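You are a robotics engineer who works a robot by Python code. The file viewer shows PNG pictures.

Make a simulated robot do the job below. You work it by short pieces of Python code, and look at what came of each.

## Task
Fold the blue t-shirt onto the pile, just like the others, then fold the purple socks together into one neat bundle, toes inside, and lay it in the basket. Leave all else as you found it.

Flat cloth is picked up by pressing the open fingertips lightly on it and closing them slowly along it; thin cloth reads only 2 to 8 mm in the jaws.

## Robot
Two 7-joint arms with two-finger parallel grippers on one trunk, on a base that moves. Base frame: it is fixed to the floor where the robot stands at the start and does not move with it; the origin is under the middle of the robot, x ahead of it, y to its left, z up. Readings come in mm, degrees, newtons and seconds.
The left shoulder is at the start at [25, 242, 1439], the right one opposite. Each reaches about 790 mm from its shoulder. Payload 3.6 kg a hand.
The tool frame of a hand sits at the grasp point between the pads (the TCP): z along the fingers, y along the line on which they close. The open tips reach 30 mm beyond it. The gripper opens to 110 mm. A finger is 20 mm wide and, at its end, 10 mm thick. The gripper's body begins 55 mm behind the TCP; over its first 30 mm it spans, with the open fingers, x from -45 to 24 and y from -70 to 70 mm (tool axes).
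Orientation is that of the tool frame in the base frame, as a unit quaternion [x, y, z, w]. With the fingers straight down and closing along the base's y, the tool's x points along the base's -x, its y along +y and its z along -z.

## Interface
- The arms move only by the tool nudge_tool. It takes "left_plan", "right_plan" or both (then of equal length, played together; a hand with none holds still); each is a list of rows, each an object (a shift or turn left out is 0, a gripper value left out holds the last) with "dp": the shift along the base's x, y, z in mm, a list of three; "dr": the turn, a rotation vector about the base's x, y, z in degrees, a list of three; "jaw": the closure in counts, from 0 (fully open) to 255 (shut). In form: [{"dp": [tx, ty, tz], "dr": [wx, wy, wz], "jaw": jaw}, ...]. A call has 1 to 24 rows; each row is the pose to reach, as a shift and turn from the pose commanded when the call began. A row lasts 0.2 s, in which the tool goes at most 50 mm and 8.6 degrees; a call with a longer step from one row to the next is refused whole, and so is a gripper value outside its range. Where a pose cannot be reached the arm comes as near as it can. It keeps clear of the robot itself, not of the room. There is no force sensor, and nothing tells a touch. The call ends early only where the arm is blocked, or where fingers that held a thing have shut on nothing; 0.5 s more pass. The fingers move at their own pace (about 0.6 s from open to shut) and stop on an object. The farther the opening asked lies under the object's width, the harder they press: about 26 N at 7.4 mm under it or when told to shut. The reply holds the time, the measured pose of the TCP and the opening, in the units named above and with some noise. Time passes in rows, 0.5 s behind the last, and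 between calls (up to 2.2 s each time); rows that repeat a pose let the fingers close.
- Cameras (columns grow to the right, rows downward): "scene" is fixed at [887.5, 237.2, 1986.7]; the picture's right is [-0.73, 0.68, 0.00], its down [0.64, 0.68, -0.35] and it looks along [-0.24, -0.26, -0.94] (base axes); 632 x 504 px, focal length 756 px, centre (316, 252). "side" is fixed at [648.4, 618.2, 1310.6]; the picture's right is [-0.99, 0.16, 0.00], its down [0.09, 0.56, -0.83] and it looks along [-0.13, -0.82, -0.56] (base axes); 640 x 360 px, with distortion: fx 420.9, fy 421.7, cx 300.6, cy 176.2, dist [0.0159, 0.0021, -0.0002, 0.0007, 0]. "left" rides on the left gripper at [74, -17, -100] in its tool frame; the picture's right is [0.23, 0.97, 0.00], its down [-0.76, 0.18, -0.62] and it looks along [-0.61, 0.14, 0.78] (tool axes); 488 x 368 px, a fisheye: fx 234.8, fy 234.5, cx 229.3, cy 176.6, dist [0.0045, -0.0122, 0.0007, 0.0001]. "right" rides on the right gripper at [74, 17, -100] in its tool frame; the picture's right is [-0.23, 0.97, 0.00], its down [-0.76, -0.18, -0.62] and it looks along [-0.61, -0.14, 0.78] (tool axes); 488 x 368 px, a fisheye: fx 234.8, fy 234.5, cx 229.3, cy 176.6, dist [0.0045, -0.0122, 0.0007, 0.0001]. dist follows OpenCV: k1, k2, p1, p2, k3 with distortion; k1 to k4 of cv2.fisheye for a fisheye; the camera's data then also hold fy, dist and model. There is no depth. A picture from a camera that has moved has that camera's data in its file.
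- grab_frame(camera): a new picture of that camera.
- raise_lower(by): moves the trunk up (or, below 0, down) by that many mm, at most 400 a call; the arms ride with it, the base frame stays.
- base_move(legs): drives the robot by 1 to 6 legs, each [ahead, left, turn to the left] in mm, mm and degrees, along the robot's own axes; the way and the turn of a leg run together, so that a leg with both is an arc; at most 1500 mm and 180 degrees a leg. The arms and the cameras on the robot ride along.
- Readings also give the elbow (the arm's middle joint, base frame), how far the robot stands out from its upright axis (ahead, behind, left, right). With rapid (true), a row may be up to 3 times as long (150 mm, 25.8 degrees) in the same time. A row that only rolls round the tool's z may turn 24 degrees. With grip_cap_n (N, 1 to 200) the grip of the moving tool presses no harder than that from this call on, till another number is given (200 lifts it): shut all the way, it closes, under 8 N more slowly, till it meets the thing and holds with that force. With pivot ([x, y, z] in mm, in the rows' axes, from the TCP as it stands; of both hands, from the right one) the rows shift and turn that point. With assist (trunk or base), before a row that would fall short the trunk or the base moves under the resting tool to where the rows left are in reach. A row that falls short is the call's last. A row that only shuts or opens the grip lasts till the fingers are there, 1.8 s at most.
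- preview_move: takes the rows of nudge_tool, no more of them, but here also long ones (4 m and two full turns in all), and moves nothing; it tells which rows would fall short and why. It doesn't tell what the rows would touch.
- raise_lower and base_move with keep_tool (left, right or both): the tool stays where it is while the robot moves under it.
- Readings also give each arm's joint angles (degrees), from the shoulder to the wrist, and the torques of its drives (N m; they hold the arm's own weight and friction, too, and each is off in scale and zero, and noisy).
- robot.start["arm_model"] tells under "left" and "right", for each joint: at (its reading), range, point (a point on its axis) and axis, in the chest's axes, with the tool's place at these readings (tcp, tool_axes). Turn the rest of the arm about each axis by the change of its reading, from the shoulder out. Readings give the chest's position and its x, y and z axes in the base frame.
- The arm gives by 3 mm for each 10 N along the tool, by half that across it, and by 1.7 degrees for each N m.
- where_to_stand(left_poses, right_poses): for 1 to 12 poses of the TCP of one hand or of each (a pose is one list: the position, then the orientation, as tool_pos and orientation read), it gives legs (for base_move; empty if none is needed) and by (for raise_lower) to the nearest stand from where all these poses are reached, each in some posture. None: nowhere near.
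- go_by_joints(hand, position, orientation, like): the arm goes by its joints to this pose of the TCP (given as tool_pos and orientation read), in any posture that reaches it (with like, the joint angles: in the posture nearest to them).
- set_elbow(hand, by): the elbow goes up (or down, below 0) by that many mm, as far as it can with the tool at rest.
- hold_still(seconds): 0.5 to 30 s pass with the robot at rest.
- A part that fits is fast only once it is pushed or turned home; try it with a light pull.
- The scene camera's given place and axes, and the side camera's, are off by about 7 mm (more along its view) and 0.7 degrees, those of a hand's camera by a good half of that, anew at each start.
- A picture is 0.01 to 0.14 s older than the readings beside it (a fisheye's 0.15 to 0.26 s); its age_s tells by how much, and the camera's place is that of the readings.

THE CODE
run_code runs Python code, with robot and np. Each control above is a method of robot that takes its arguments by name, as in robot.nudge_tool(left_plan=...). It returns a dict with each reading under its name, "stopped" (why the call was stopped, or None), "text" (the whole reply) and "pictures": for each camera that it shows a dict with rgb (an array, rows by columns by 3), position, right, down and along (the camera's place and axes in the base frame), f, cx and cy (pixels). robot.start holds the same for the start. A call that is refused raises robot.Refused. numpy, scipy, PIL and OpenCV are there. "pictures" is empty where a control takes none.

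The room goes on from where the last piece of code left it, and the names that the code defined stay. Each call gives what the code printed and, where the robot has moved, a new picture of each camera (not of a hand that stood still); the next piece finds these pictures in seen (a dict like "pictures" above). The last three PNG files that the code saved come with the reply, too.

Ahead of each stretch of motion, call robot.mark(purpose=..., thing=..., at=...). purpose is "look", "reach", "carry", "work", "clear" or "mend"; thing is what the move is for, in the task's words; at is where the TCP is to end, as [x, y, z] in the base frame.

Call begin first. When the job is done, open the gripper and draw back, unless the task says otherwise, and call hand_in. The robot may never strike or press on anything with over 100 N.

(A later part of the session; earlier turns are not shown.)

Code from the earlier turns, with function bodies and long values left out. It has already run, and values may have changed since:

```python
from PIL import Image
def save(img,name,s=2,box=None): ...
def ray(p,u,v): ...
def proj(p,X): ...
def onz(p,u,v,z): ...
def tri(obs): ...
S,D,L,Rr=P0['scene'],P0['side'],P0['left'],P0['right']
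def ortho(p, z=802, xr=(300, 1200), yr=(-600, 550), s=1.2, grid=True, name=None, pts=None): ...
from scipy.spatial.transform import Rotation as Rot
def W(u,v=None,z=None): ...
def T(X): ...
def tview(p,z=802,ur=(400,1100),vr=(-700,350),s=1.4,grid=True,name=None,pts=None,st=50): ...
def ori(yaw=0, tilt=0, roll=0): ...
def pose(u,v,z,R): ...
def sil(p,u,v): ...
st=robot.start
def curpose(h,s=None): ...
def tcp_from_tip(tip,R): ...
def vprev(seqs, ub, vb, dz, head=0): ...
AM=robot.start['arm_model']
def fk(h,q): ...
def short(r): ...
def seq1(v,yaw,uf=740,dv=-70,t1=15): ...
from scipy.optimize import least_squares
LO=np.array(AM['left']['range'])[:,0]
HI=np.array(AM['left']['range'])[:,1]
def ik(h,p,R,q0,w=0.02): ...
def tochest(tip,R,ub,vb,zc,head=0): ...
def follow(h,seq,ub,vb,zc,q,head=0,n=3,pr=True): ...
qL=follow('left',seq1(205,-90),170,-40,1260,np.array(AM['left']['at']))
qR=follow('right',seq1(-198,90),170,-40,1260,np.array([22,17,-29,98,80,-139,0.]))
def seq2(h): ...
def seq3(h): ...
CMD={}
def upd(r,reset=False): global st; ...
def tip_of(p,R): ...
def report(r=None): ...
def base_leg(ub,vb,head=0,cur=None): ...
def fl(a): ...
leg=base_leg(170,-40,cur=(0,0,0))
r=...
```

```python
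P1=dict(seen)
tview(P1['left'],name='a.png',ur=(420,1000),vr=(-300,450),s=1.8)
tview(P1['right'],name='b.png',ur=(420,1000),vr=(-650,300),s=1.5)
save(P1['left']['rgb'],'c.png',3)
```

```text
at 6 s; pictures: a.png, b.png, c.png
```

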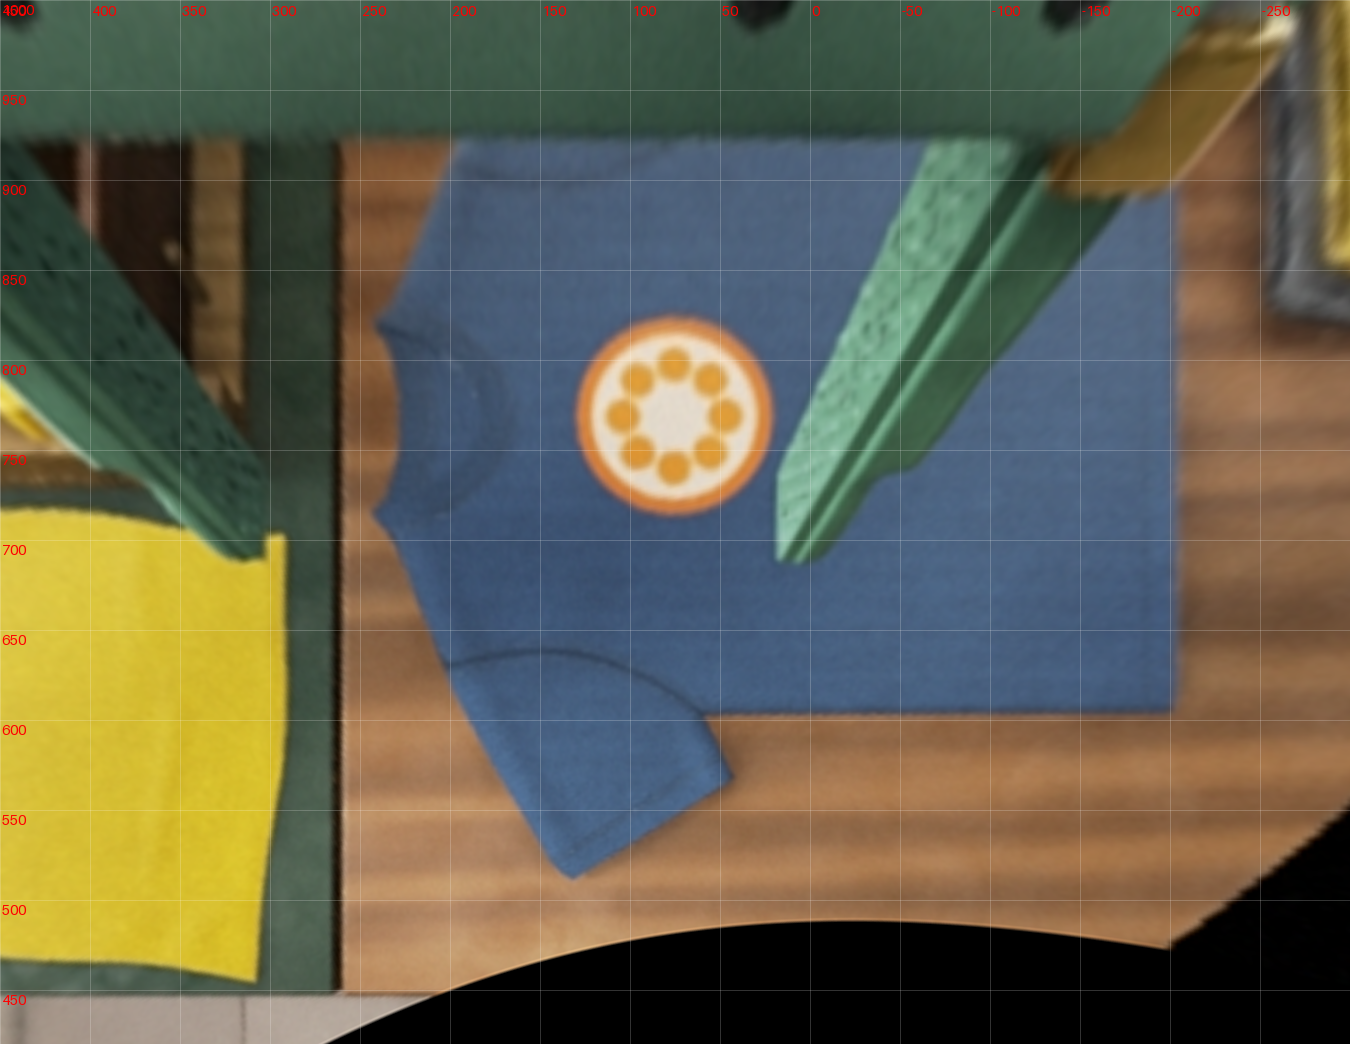

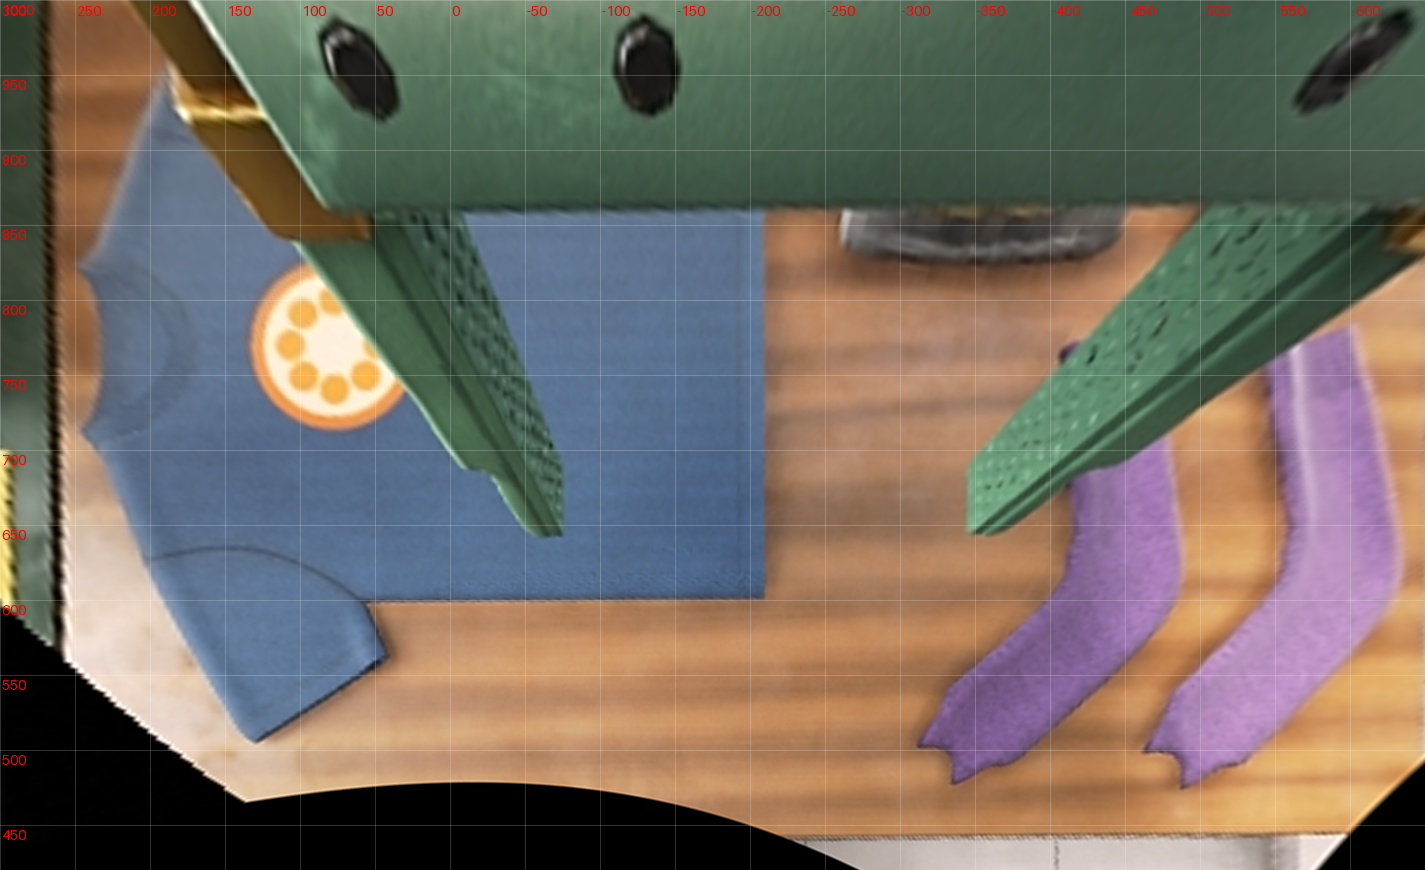

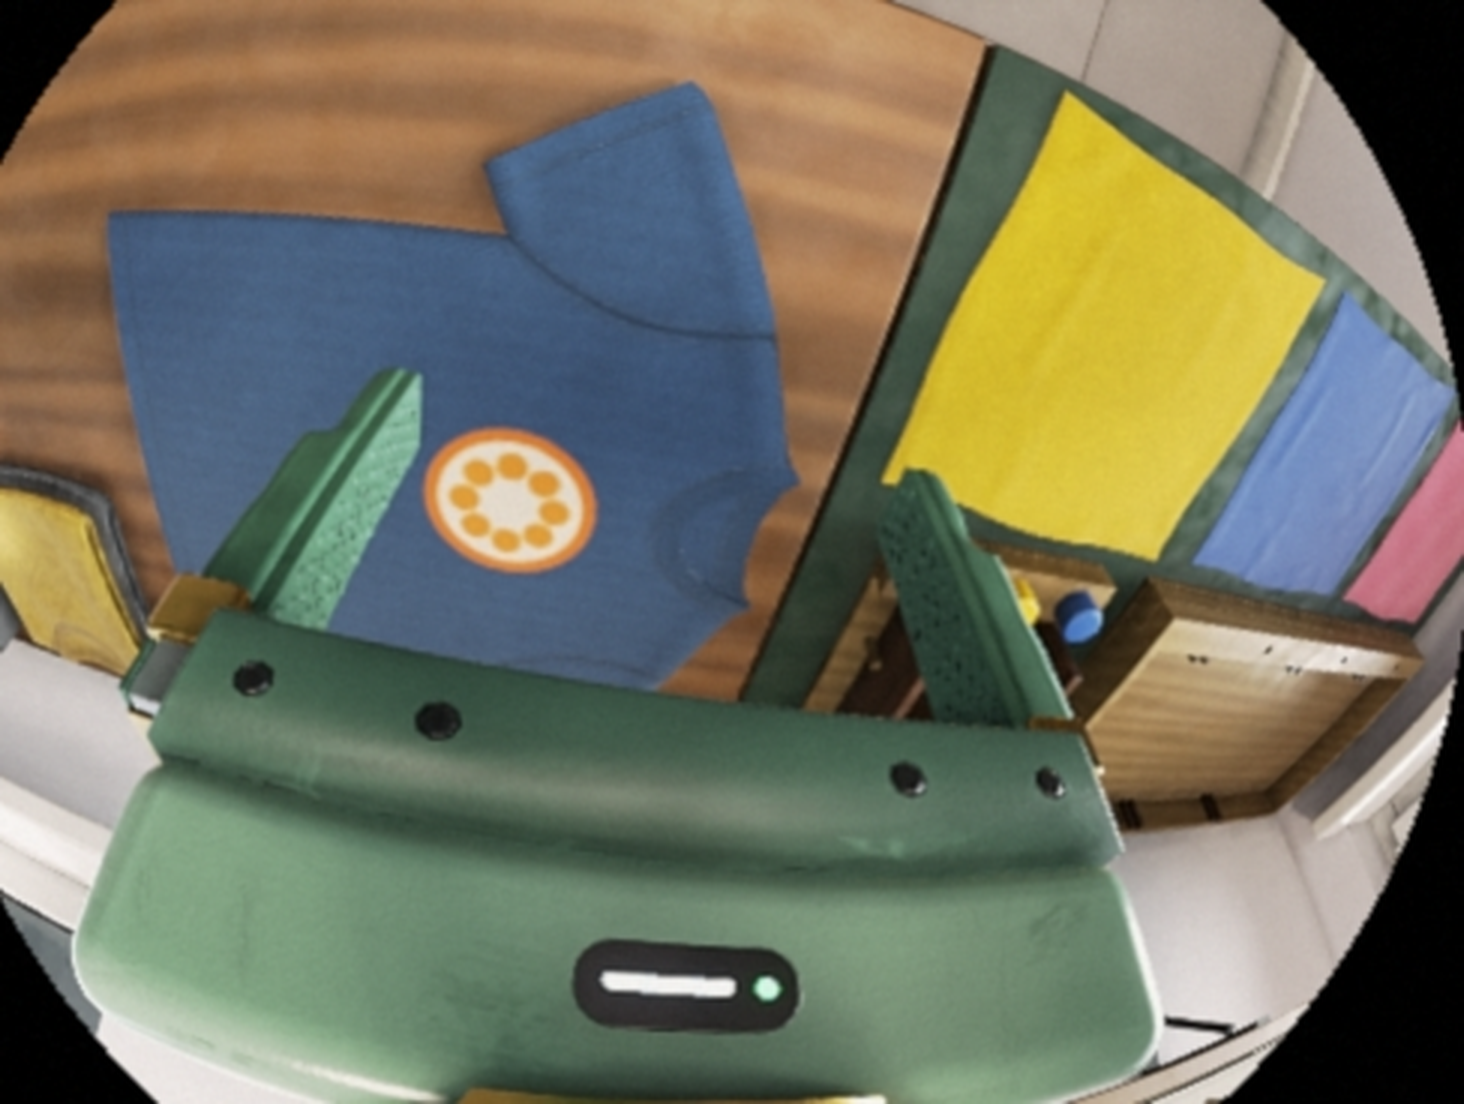

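```python
from scipy.interpolate import PchipInterpolator
def J(mm): return int(np.clip(round(255*(1-mm/110)),0,255))
JAW={'left':110.,'right':110.}
def rows_for(h,keys,ts):
    # keys: list of (t, tip(u,v,z), R, opening or None); smooth curve through them, starting at the commanded pose
    p0,R0=CMD[h]
    tt=[0]+[k[0] for k in keys]
    tips=[tip_of(p0,R0)]+[np.array(k[1],float) for k in keys]
    rv=[np.zeros(3)]+[(k[2]*R0.inv()).as_rotvec() for k in keys]
    op=[JAW[h]]
    for k in keys: op.append(op[-1] if len(k)<4 or k[3] is None else k[3])
    def curve(Y):
        Y=np.array(Y); return PchipInterpolator([-1]+tt+[tt[-1]+1],np.r_[Y[:1],Y,Y[-1:]])
    ft,fr=curve(tips),curve(rv); rows=[]; lastj=JAW[h]
    for t in ts:
        t=min(t,tt[-1]); R=Rot.from_rotvec(fr(t))*R0; p=tcp_from_tip(ft(t),R)
        row={'dp':fl(np.round(p-p0,2)),'dr':fl(np.round(np.degrees(fr(t)),3))}
        o=float(np.interp(t,tt,op))
        if abs(o-lastj)>=3 or (t==tt[-1] and abs(o-lastj)>0.01): row['jaw']=J(o); lastj=o
        rows.append(row)
    return rows,(p,R),lastj
def plan(left=None,right=None):
    ks={h:k for h,k in (('left',left),('right',right)) if k}
    n=int(np.ceil(max(k[-1][0] for k in ks.values())-1e-6)); out={}
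    for h,k in ks.items(): out[h]=rows_for(h,k,np.arange(1,n+1))
    return out
def steps(rows):
    P=np.array([[0,0,0]]+[r['dp'] for r in rows]);Rs=Rot.from_rotvec(np.radians([[0,0,0]]+[r['dr'] for r in rows]))
    return np.linalg.norm(np.diff(P,axis=0),axis=1).max().round(1),np.degrees((Rs[1:]*Rs[:-1].inv()).magnitude()).max().round(1)
def move(left=None,right=None,dry=False,check=True,**kw):
    pl=plan(left,right); args={h+'_plan':v[0] for h,v in pl.items()}
    if dry or check:
        pv=robot.preview_move(**args); bad=any('fall short' in k for k in pv if pv[k])
        if dry or bad:
            print({h:(len(v[0]),steps(v[0])) for h,v in pl.items()},short(pv)); return None
    r=robot.nudge_tool(**args,**kw); upd(r)
    for h,v in pl.items(): CMD[h]=v[1]; JAW[h]=v[2]
    report()
    if r['stopped']: print(r['text'])
    return r
def here(h): return tip_of(*CMD[h])
robot.mark(purpose='reach',thing='blue t-shirt',at=fl(tcp_from_tip((681,-195,890),ori(90))))
ps=pose(681,-195,920,ori(90))
r=robot.go_by_joints(hand='right',position=fl(ps[:3]),orientation=fl(ps[3:]),like=[45,12,-35,80,85,-138,-6]); upd(r,True); report()
if not r['stopped']:
    robot.mark(purpose='reach',thing='blue t-shirt',at=fl(tcp_from_tip((681,205,840),ori(-90))))
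    move(left=[(17,(681,205,840),ori(-90),52)],right=[(17,(681,-195,840),ori(90),52)])
```

```text
t 11.6 stopped None
left tip [ 576.1  143.3 1011.4] err [0. 0. 0.] open 110.0 q [  63   39  -53  119  137 -152  131] tq [11.8, 1.78, 5.31, 2.69, 0.09, -0.16, -0.04] elb [ 450.  380. 1123.]
right tip [ 681.2 -195.3  889.4] err [0. 0. 0.] open 110.0 q [  47   15  -37   84   91 -141    1] tq [12.14, 0.47, 4.33, 4.6, 0.18, 0.08, 0.19] elb [ 444. -347. 1035.]
base [168. -41.   0.] 0.0 chest [ 205.  -40. 1249.] [580.0, 330.0, 500.0, 380.0]
t 15.3 stopped None
left tip [681.1 204.5 839.6] err [ 0.2 -0.5 -0.4] open 52.1 q [  41   24  -32   81   82 -127  -19] tq [12.86, 1.96, 3.29, 5.2, 0.08, -0.28, 0.01] elb [ 416.  313. 1025.]
right tip [ 681.5 -195.2  840.1] err [ 0.7 -0.2  0.1] open 52.1 q [  44   13  -38   78   79 -129  -11] tq [12.04, 0.21, 4.24, 4.53, 0.18, 0.07, 0.15] elb [ 433. -337. 1021.]
base [168. -41.   0.] 0.0 chest [ 205.  -40. 1248.] [570.0, 330.0, 430.0, 370.0]
at 15 s; pictures: scene, right, left, side
```

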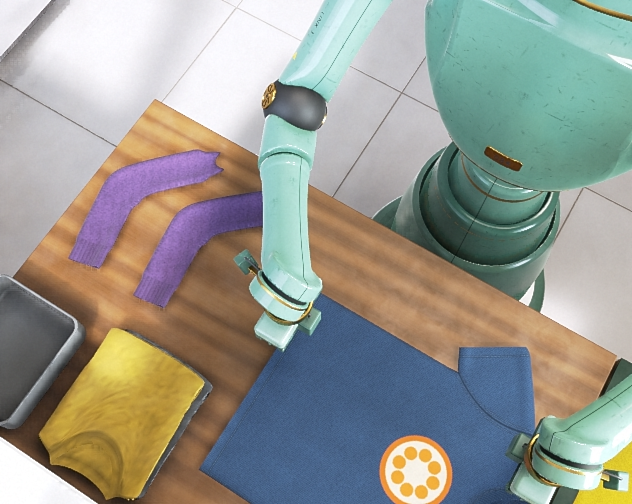

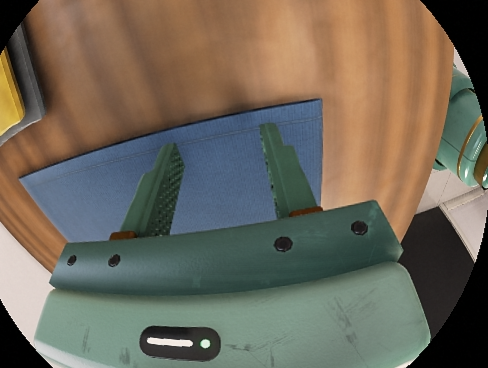

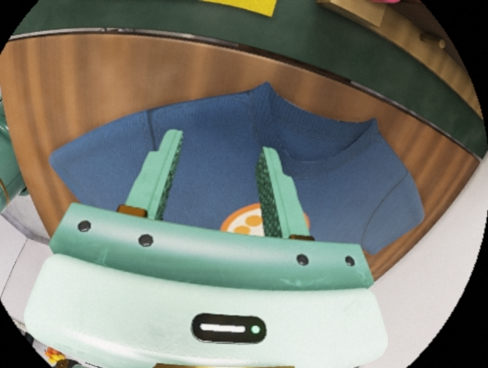

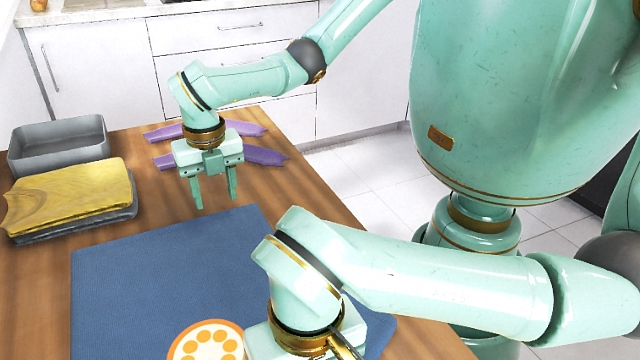

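```python
P2=dict(seen)
print('hem near R',tri([(P2['right'],321.5,99),(P1['right'],208.5,106.5)]),'T',T(tri([(P2['right'],321.5,99),(P1['right'],208.5,106.5)])[0]))
for z in (798,802,806):
    a=T(onz(P2['right'],321.5,99,z));b=T(onz(P2['right'],19,179,z));print(z,a.round(1),b.round(1),np.linalg.norm(a-b).round(1))
    a=T(onz(P2['left'],268,82,z));b=T(onz(P2['left'],375,118.5,z));c=T(onz(P2['left'],49,158,z));print(' L',a.round(1),b.round(1),c.round(1))
print('collar L',T(tri([(P2['left'],268,82),(P1['left'],799/3,483/3)])[0]),T(tri([(P2['left'],375,118.5),(P1['left'],748/3,606/3)])[0]))
print('tips R in side', proj(D,[W(681-31,-195,840),W(681+31,-195,840)]))
tview(P2['left'],name='a.png',ur=(480,900),vr=(100,300),s=3)
tview(P2['right'],name='b.png',ur=(550,950),vr=(-280,-100),s=3)
save(P2['side']['rgb'],'c.png',8,(160,140,280,230))
```

```text
hem near R (array([636. , -37.5, 804.4]), [6.5, 6.5]) T [ 603.56327877 -203.99416297  804.4       ]
798 [ 605.2 -196.   798. ] [ 964.5 -194.7  798. ] 359.3
 L [701.9 240.7 798. ] [806.1 241.2 798. ] [495.3 126.  798. ]
802 [ 606.6 -197.7  802. ] [ 957.5 -196.4  802. ] 350.9
 L [701.  241.6 802. ] [802.8 242.1 802. ] [499.2 129.6 802. ]
806 [ 608.  -199.4  806. ] [ 950.5 -198.1  806. ] 342.5
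 L [700.1 242.5 806. ] [799.5 243.  806. ] [503.1 133.1 806. ]
collar L [702.23052877 241.56186468 815.8       ] [809.41518619 240.74994571 804.        ]
tips R in side [[229.44517826 197.46778936]
 [196.06145098 206.14604476]]
at 15 s; pictures: a.png, b.png, c.png
```

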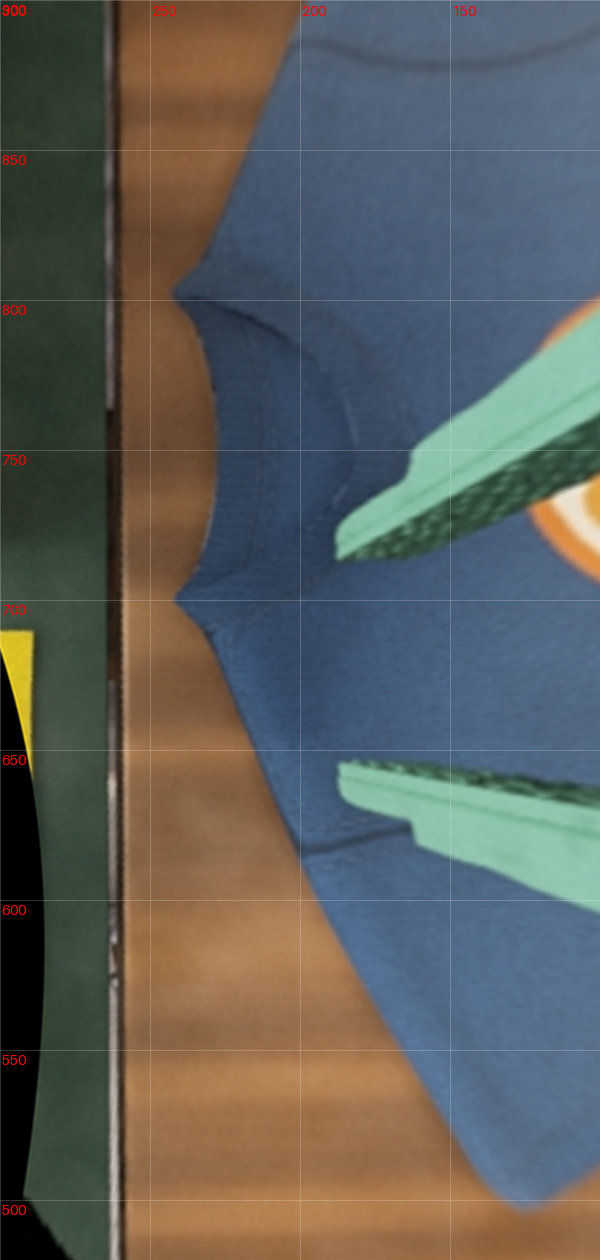

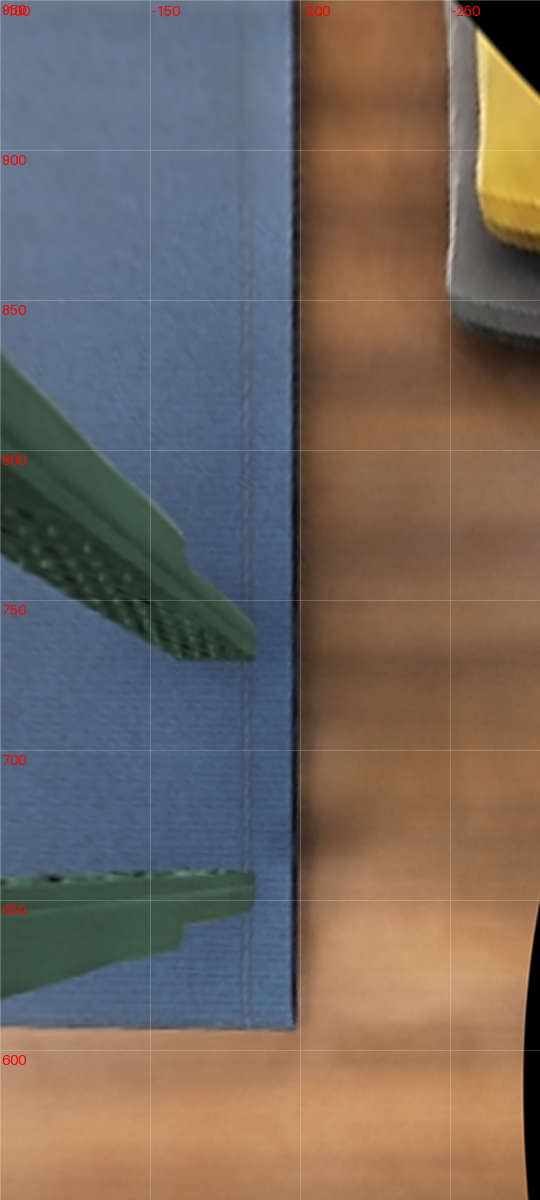

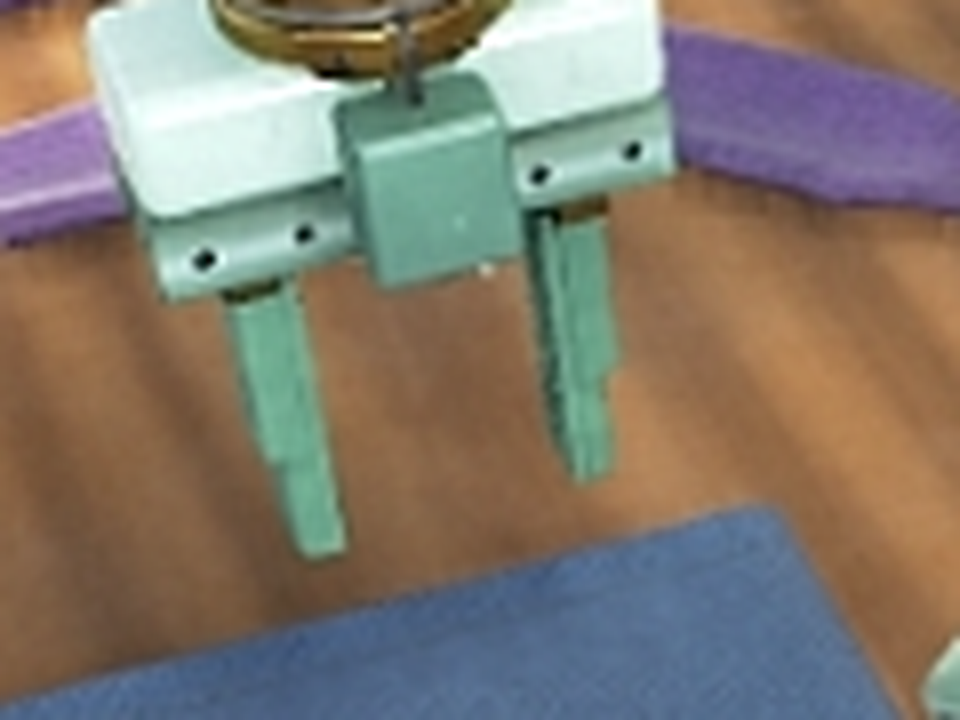

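```python
robot.mark(purpose='reach',thing='blue t-shirt',at=fl(tcp_from_tip((673,205,802),ori(-90))))
move(left=[(4,(673,205,811),ori(-90))],right=[(4,(680,-191,811),ori(90))])
def snap(names=('left','right')):
    return {n:robot.grab_frame(camera=n)['pictures'][n] for n in names}
def montage(ims,name,cols=2):
    w=max(i.width for i in ims);h=max(i.height for i in ims);rws=(len(ims)+cols-1)//cols
    M=Image.new('RGB',(w*cols,h*rws))
    for k,i in enumerate(ims): M.paste(i,((k%cols)*w,(k//cols)*h))
    M.save(name)
def crop(p,box,s): 
    im=Image.fromarray(p['rgb']).crop(box); return im.resize((int(im.width*s),int(im.height*s)),Image.LANCZOS)
P3=snap(('left','right','side'))
montage([crop(P3['left'],(60,40,420,250),3.5),crop(P3['right'],(60,40,420,250),3.5)],'a.png',1)
```

```text
t 17.3 stopped None
left tip [672.6 205.1 810.7] err [-0.3  0.1 -0.3] open 52.1 q [  39   24  -33   80   78 -121  -23] tq [12.37, 2.53, 3.34, 5.09, -0.02, -0.21, -0.03] elb [ 405.  312. 1016.]
right tip [ 679.6 -191.3  812.4] err [-0.3 -0.3  1.4] open 52.1 q [  43   13  -39   75   74 -122  -16] tq [12.02, 0.05, 4.61, 4.32, 0.1, 0.08, 0.08] elb [ 428. -333. 1015.]
base [168. -41.   0.] 0.0 chest [ 205.  -40. 1248.] [560.0, 330.0, 430.0, 370.0]
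at 17 s; pictures: scene, right, left, side, a.png
```

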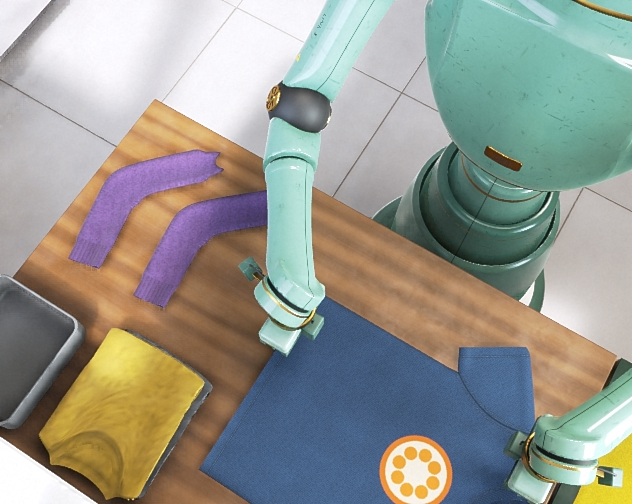

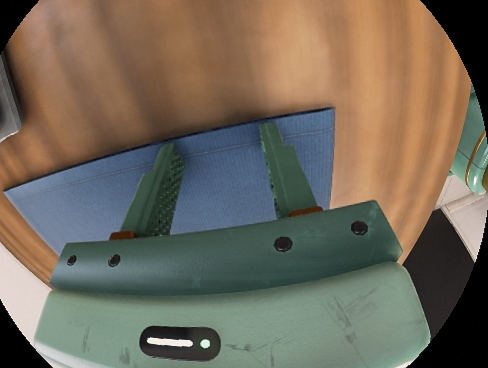

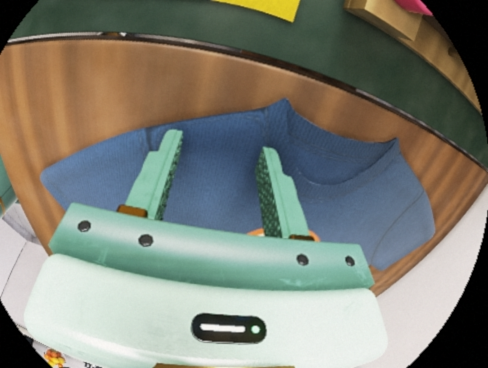

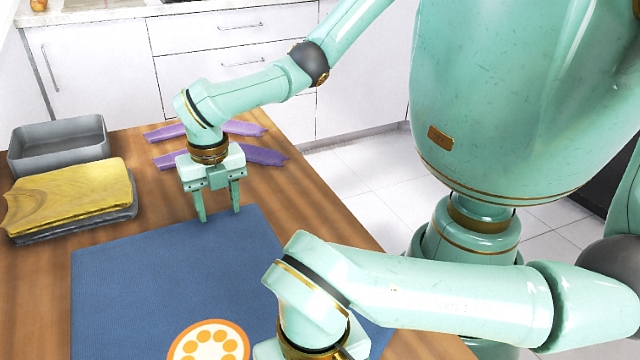

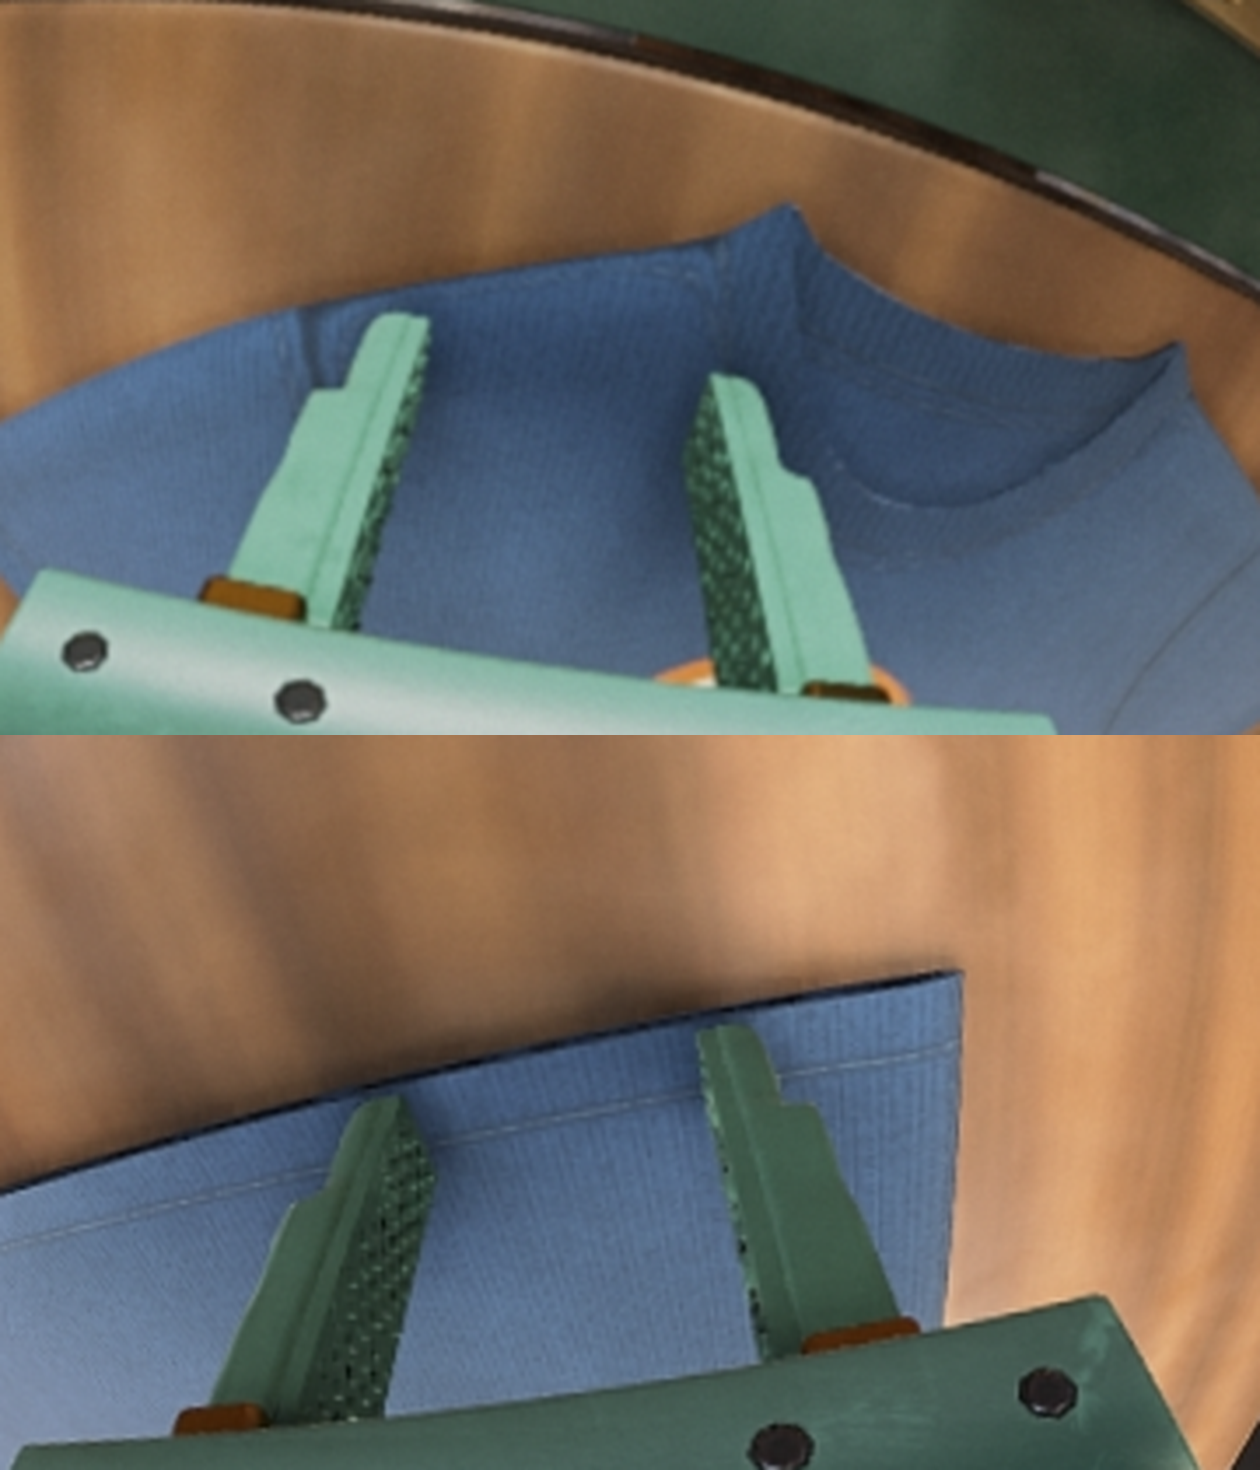

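```python
for z in (803,807):
    print('R corner',T(onz(P3['right'],334.5,107.5,z)).round(1),'L collar',T(onz(P3['left'],286.5,98,z)).round(1),T(onz(P3['left'],398,138,z)).round(1))
print('R tips',T(onz(P3['right'],60+400/3.5,40+(1096-735)/3.5,812)).round(1),T(onz(P3['right'],60+699/3.5,40+(1030-735)/3.5,812)).round(1))
print('L tips',T(onz(P3['left'],60+430/3.5,40+319/3.5,811)).round(1),T(onz(P3['left'],60+711/3.5,40+374/3.5,811)).round(1))
def jac(h,q):
    p0,R0,_=fk(h,q); Jm=np.zeros((3,7))
    for i in range(7):
        d=np.array(q,float); d[i]+=0.01; Jm[:,i]=(fk(h,d)[0]-p0)/np.radians(0.01)/1000
    return Jm
def fz(h,a,b):
    Jm=jac(h,b[h+'_joint angles']); dt=np.array(b[h+'_joint torques'])-np.array(a[h+'_joint torques'])
    return round(float(-Jm[2]@dt/(Jm[2]@Jm[2])),1)
free=st
move(left=[(3,(673,205,803),ori(-90))],right=[(3,(680,-191,803),ori(90))])
print('push N',fz('left',free,st),fz('right',free,st))
```

```text
R corner [ 605.9 -198.6  803. ] L collar [700.3 241.8 803. ] [801.8 242.1 803. ]
R corner [ 607.5 -200.5  807. ] L collar [699.  242.9 807. ] [797.6 243.2 807. ]
R tips [ 714.3 -199.1  812. ] [ 658.5 -199.7  812. ]
L tips [641.8 207.7 811. ] [694.4 208.1 811. ]
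t 18.4 stopped None
left tip [672.4 204.5 803. ] err [-0.6 -0.5  0. ] open 52.1 q [  38   24  -33   79   76 -119  -24] tq [11.81, 2.12, 3.44, 5.38, 0.05, -0.19, -0.03] elb [ 403.  311. 1014.]
right tip [ 680.4 -190.6  806.6] err [0.3 0.4 3.6] open 51.8 q [  43   12  -39   74   72 -120  -17] tq [9.48, 0.16, 3.18, 3.75, 0.16, 0.12, 0.2] elb [ 428. -331. 1014.]
base [168. -41.   0.] 0.0 chest [ 204.  -40. 1249.] [560.0, 330.0, 430.0, 370.0]
push N 0.6 4.8
at 18 s; pictures: scene, right, left, side
```

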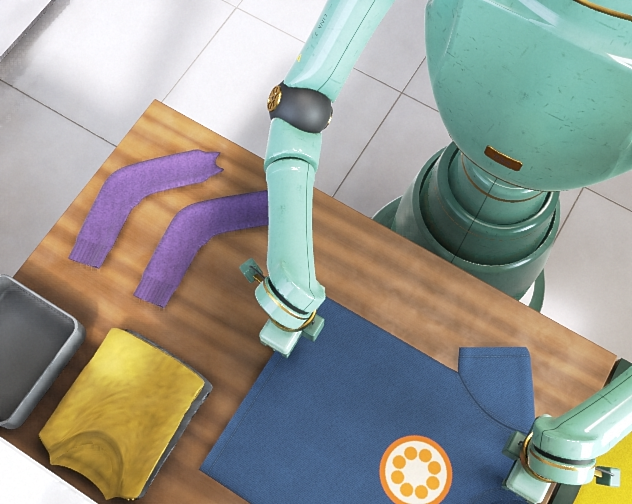

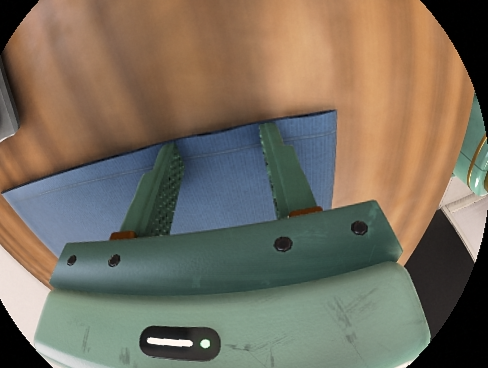

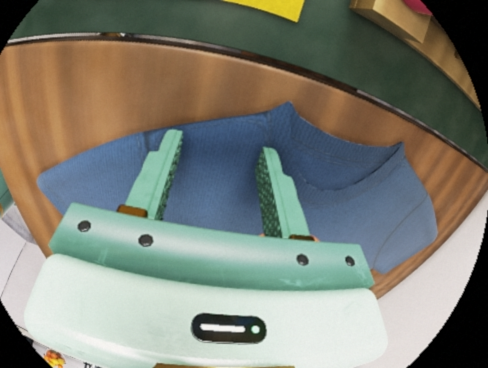

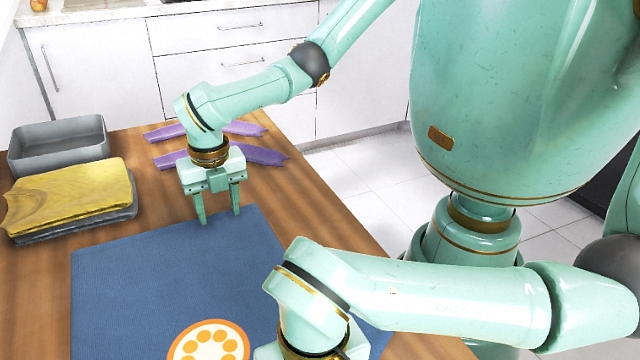

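```python
move(left=[(2,(670,205,798.5),ori(-90))])
print('push N',fz('left',free,st),fz('right',free,st))
```

```text
t 19.2 stopped None
left tip [670.1 204.6 800.6] err [ 0.  -0.4  2.1] open 52.1 q [  38   24  -33   79   76 -119  -25] tq [9.21, 2.76, 2.3, 4.5, 0.09, -0.2, -0.08] elb [ 402.  312. 1013.]
right tip [ 680.2 -190.6  806.6] err [0.2 0.4 3.6] open 51.8 q [  43   12  -39   74   72 -120  -17] tq [10.1, -0.16, 2.99, 3.39, 0.14, 0.08, 0.12] elb [ 428. -331. 1014.]
base [168. -41.   0.] 0.0 chest [ 204.  -40. 1249.] [560.0, 330.0, 430.0, 370.0]
push N 5.7 4.2
at 19 s; pictures: scene, side
```

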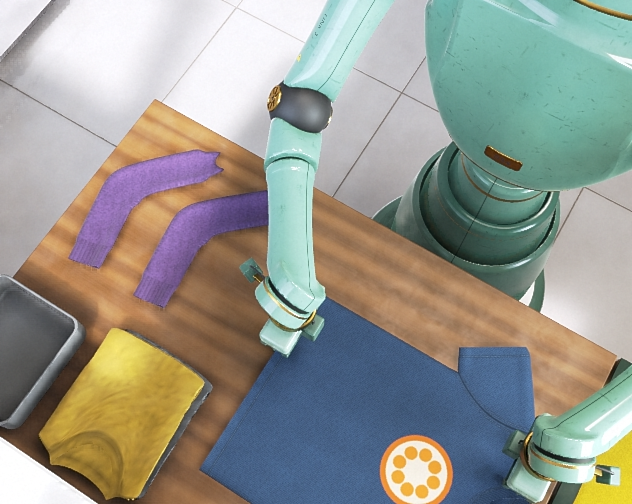

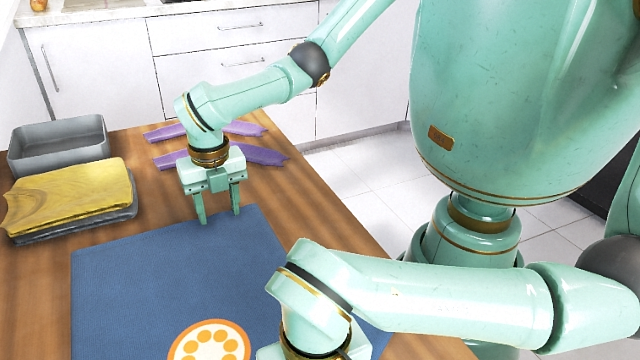

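```python
def pinch(hands,end=14,step=5,**kw):
    n=int(np.ceil((max(JAW[h] for h in hands)-end)/step)); args={}
    for h in hands:
        args[h+'_plan']=[{'jaw':J(o)} for o in np.linspace(JAW[h],end,n+1)[1:]]+[{'jaw':255}]
        JAW[h]=0.
    r=robot.nudge_tool(**args,**kw); upd(r); report(); return r
robot.mark(purpose='work',thing='blue t-shirt',at=fl(CMD['left'][0]))
pinch(['left','right'])
def handpics(name='a.png',box=(60,40,420,250)):
    P=snap(('left','right')); montage([crop(P['left'],box,3.5),crop(P['right'],box,3.5)],name,1); return P
P4=handpics()
```

```text
t 27.0 stopped None
left tip [670.  204.8 800.6] err [-0.1 -0.2  2.1] open 5.0 q [  38   24  -33   80   76 -118  -25] tq [9.36, 2.86, 2.21, 3.71, -0.11, -0.4, -0.05] elb [ 400.  312. 1013.]
right tip [ 679.6 -190.8  806.7] err [-0.5  0.1  3.7] open 4.5 q [  42   13  -39   74   72 -120  -17] tq [10.08, 0.8, 3.64, 3.22, 0.01, -0.04, 0.15] elb [ 428. -333. 1014.]
base [168. -41.   0.] 0.0 chest [ 204.  -40. 1249.] [560.0, 330.0, 430.0, 370.0]
at 27 s; pictures: scene, right, left, side, a.png
```

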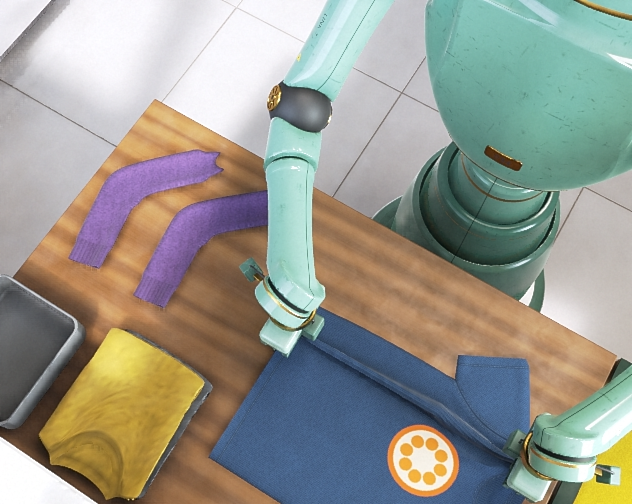

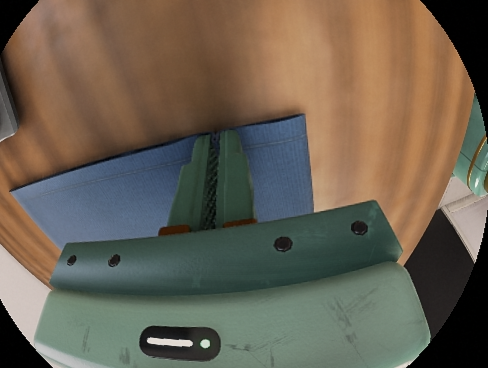

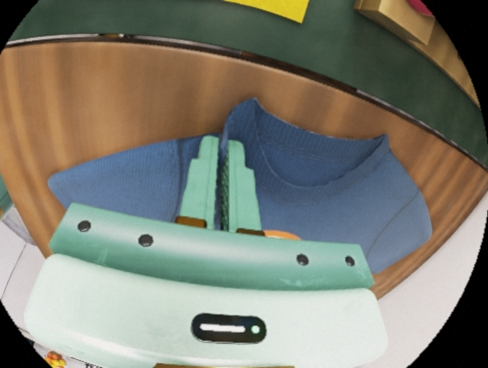

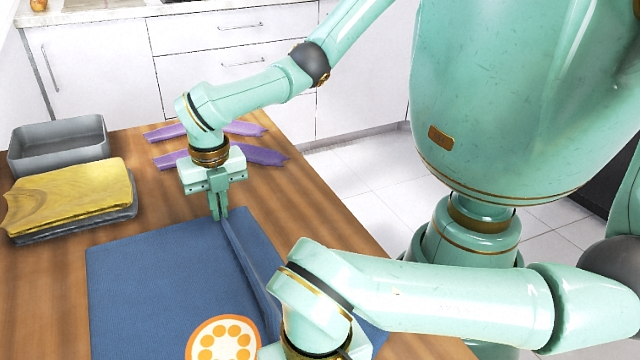

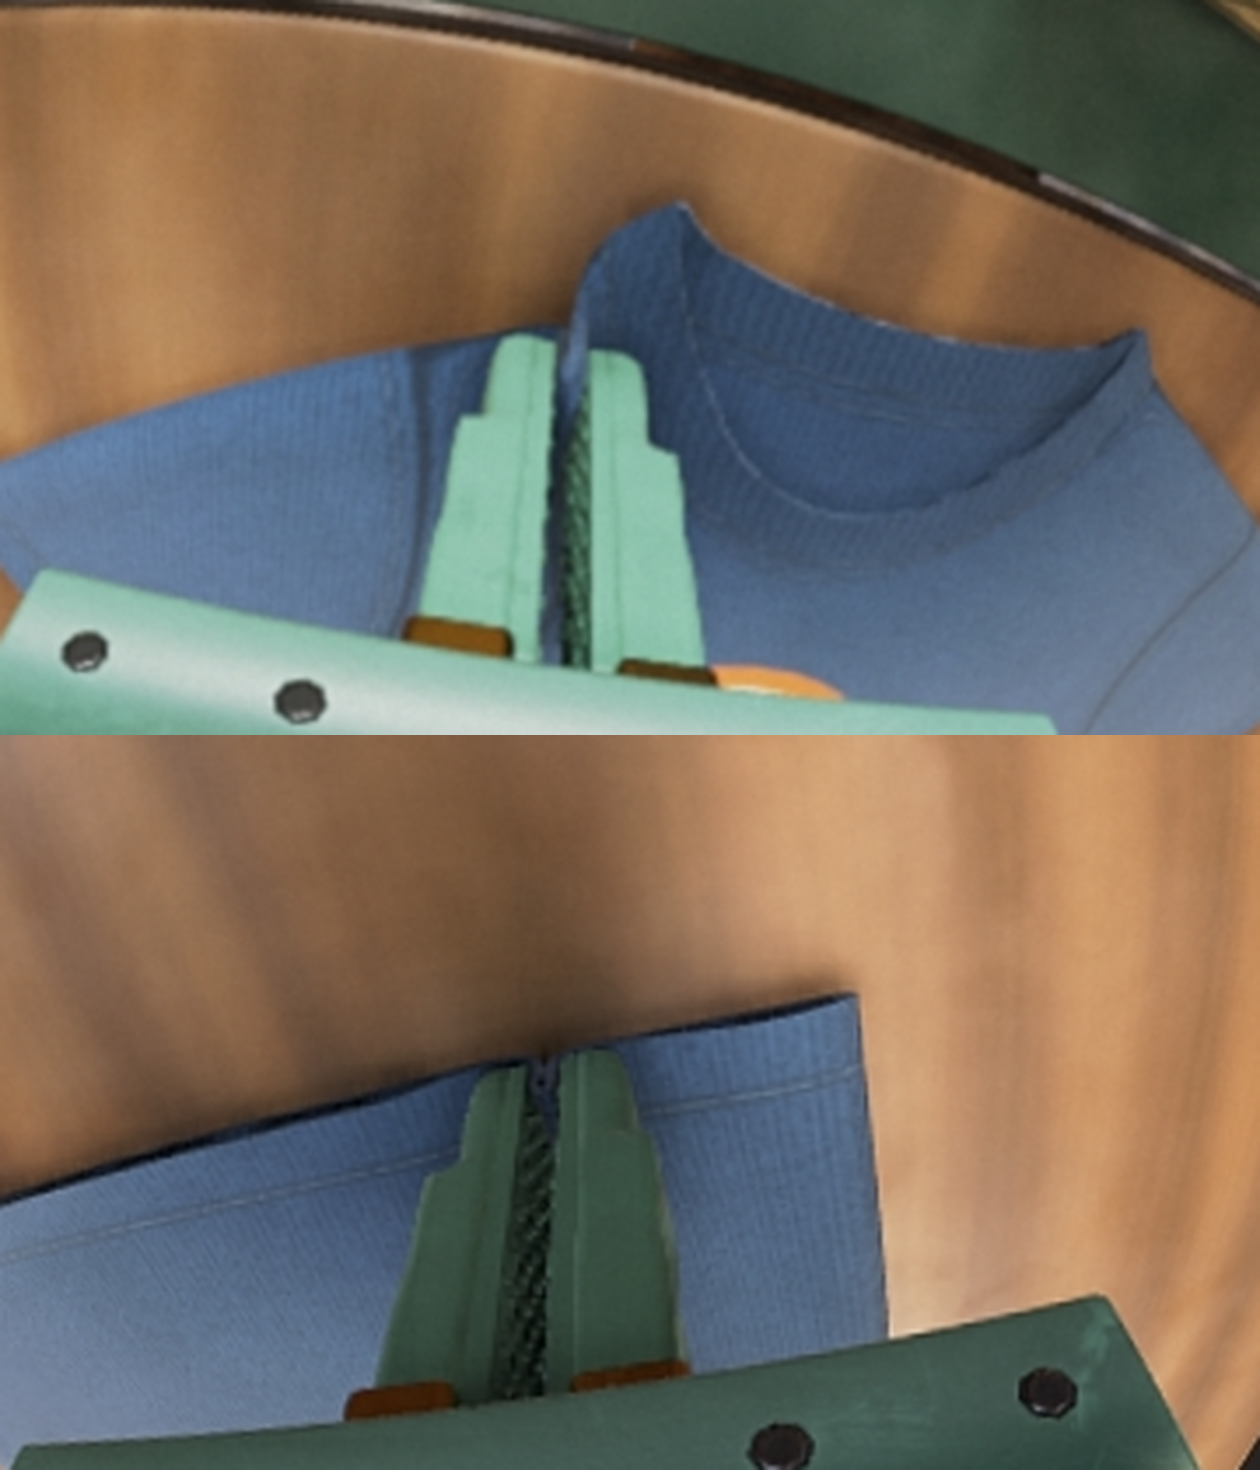

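```python
def both(keys,dv=0,gap=3,dl=(0,0,0),dr=(0,0,0)):
    # keys: (t,u,dv,z,tilt[,open]) for the fold line; each hand keeps its own offset
    Lk=[(k[0],np.array([k[1]-5,205+k[2]+gap/2,k[3]-3])+dl,ori(-90,k[4]))+tuple(k[5:]) for k in keys]
    Rk=[(k[0],np.array([k[1]+5,-191+k[2]-gap/2,k[3]+3])+dr,ori(90,k[4]))+tuple(k[5:]) for k in keys]
    return dict(left=Lk,right=Rk)
robot.mark(purpose='work',thing='blue t-shirt',at=fl(W(585,135,1200)))
k=both([(4,675,0,850,0),(12,650,-30,1020,8),(22,585,-70,1175,15)])
move(**k)
```

```text
t 32.0 stopped None
left tip [ 580.   136.4 1172. ] err [ 0.1 -0.2  0. ] open 4.8 q [ 101   44  -68  124  144 -136   40] tq [10.49, 0.32, 5.61, -0.84, -0.22, -0.45, -0.08] elb [ 465.  399. 1282.]
right tip [ 590.  -262.1 1178.4] err [0.1 0.5 0.4] open 4.5 q [ 100   51  -66  122  144 -136   31] tq [10.2, -0.71, 6.38, -2.1, -0.16, -0.18, 0.09] elb [ 437. -510. 1277.]
base [168. -41.   0.] 0.0 chest [ 205.  -40. 1250.] [460.0, 330.0, 510.0, 540.0]
at 32 s; pictures: scene, right, left, side
```

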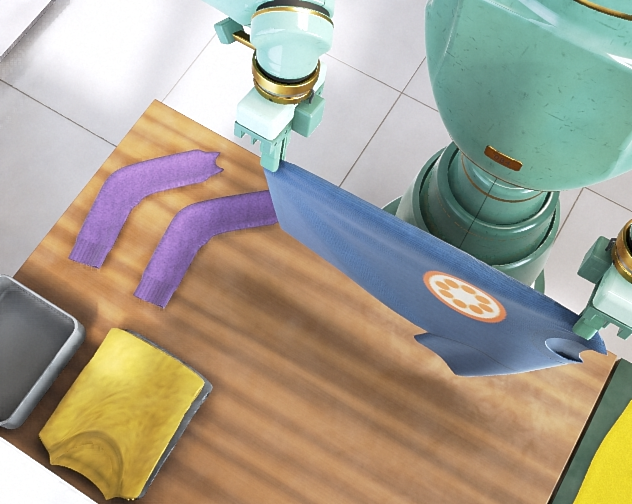

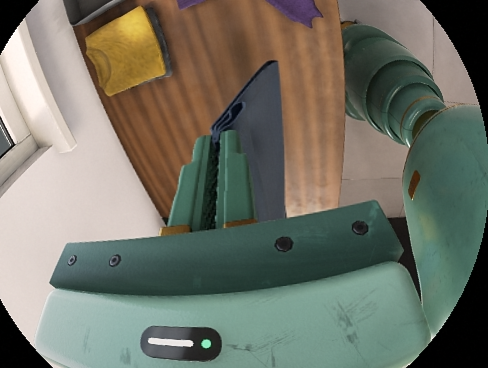

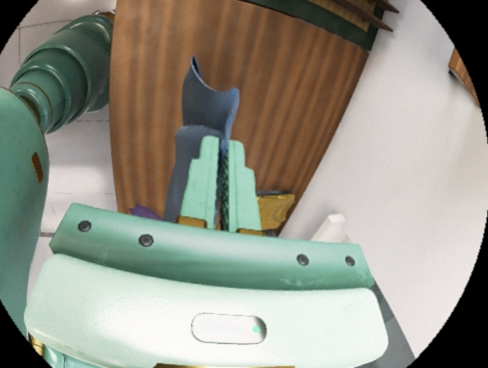

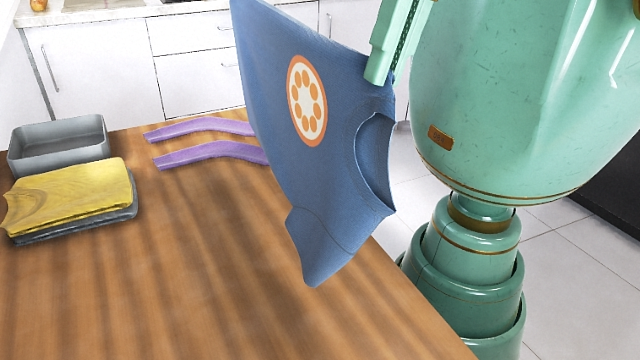

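```python
P5=snap(('left','right','side','scene'))
save(P5['right']['rgb'],'a.png',3);save(P5['left']['rgb'],'b.png',3)
montage([crop(P5['side'],(200,0,440,300),3),crop(P5['scene'],(240,130,632,400),2.2)],'c.png')
print('sleeve tip',T(tri([(P5['side'],313,287),(P5['scene'],458,375)])[0]),'hem corner',T(tri([(P5['scene'],279,227),(P5['right'],275,61)])[0]))
```

```text
sleeve tip [603.6103747  57.6673699 837.1      ] hem corner [ 581.88363161 -269.59868186  968.7       ]
at 33 s; pictures: a.png, b.png, c.png
```

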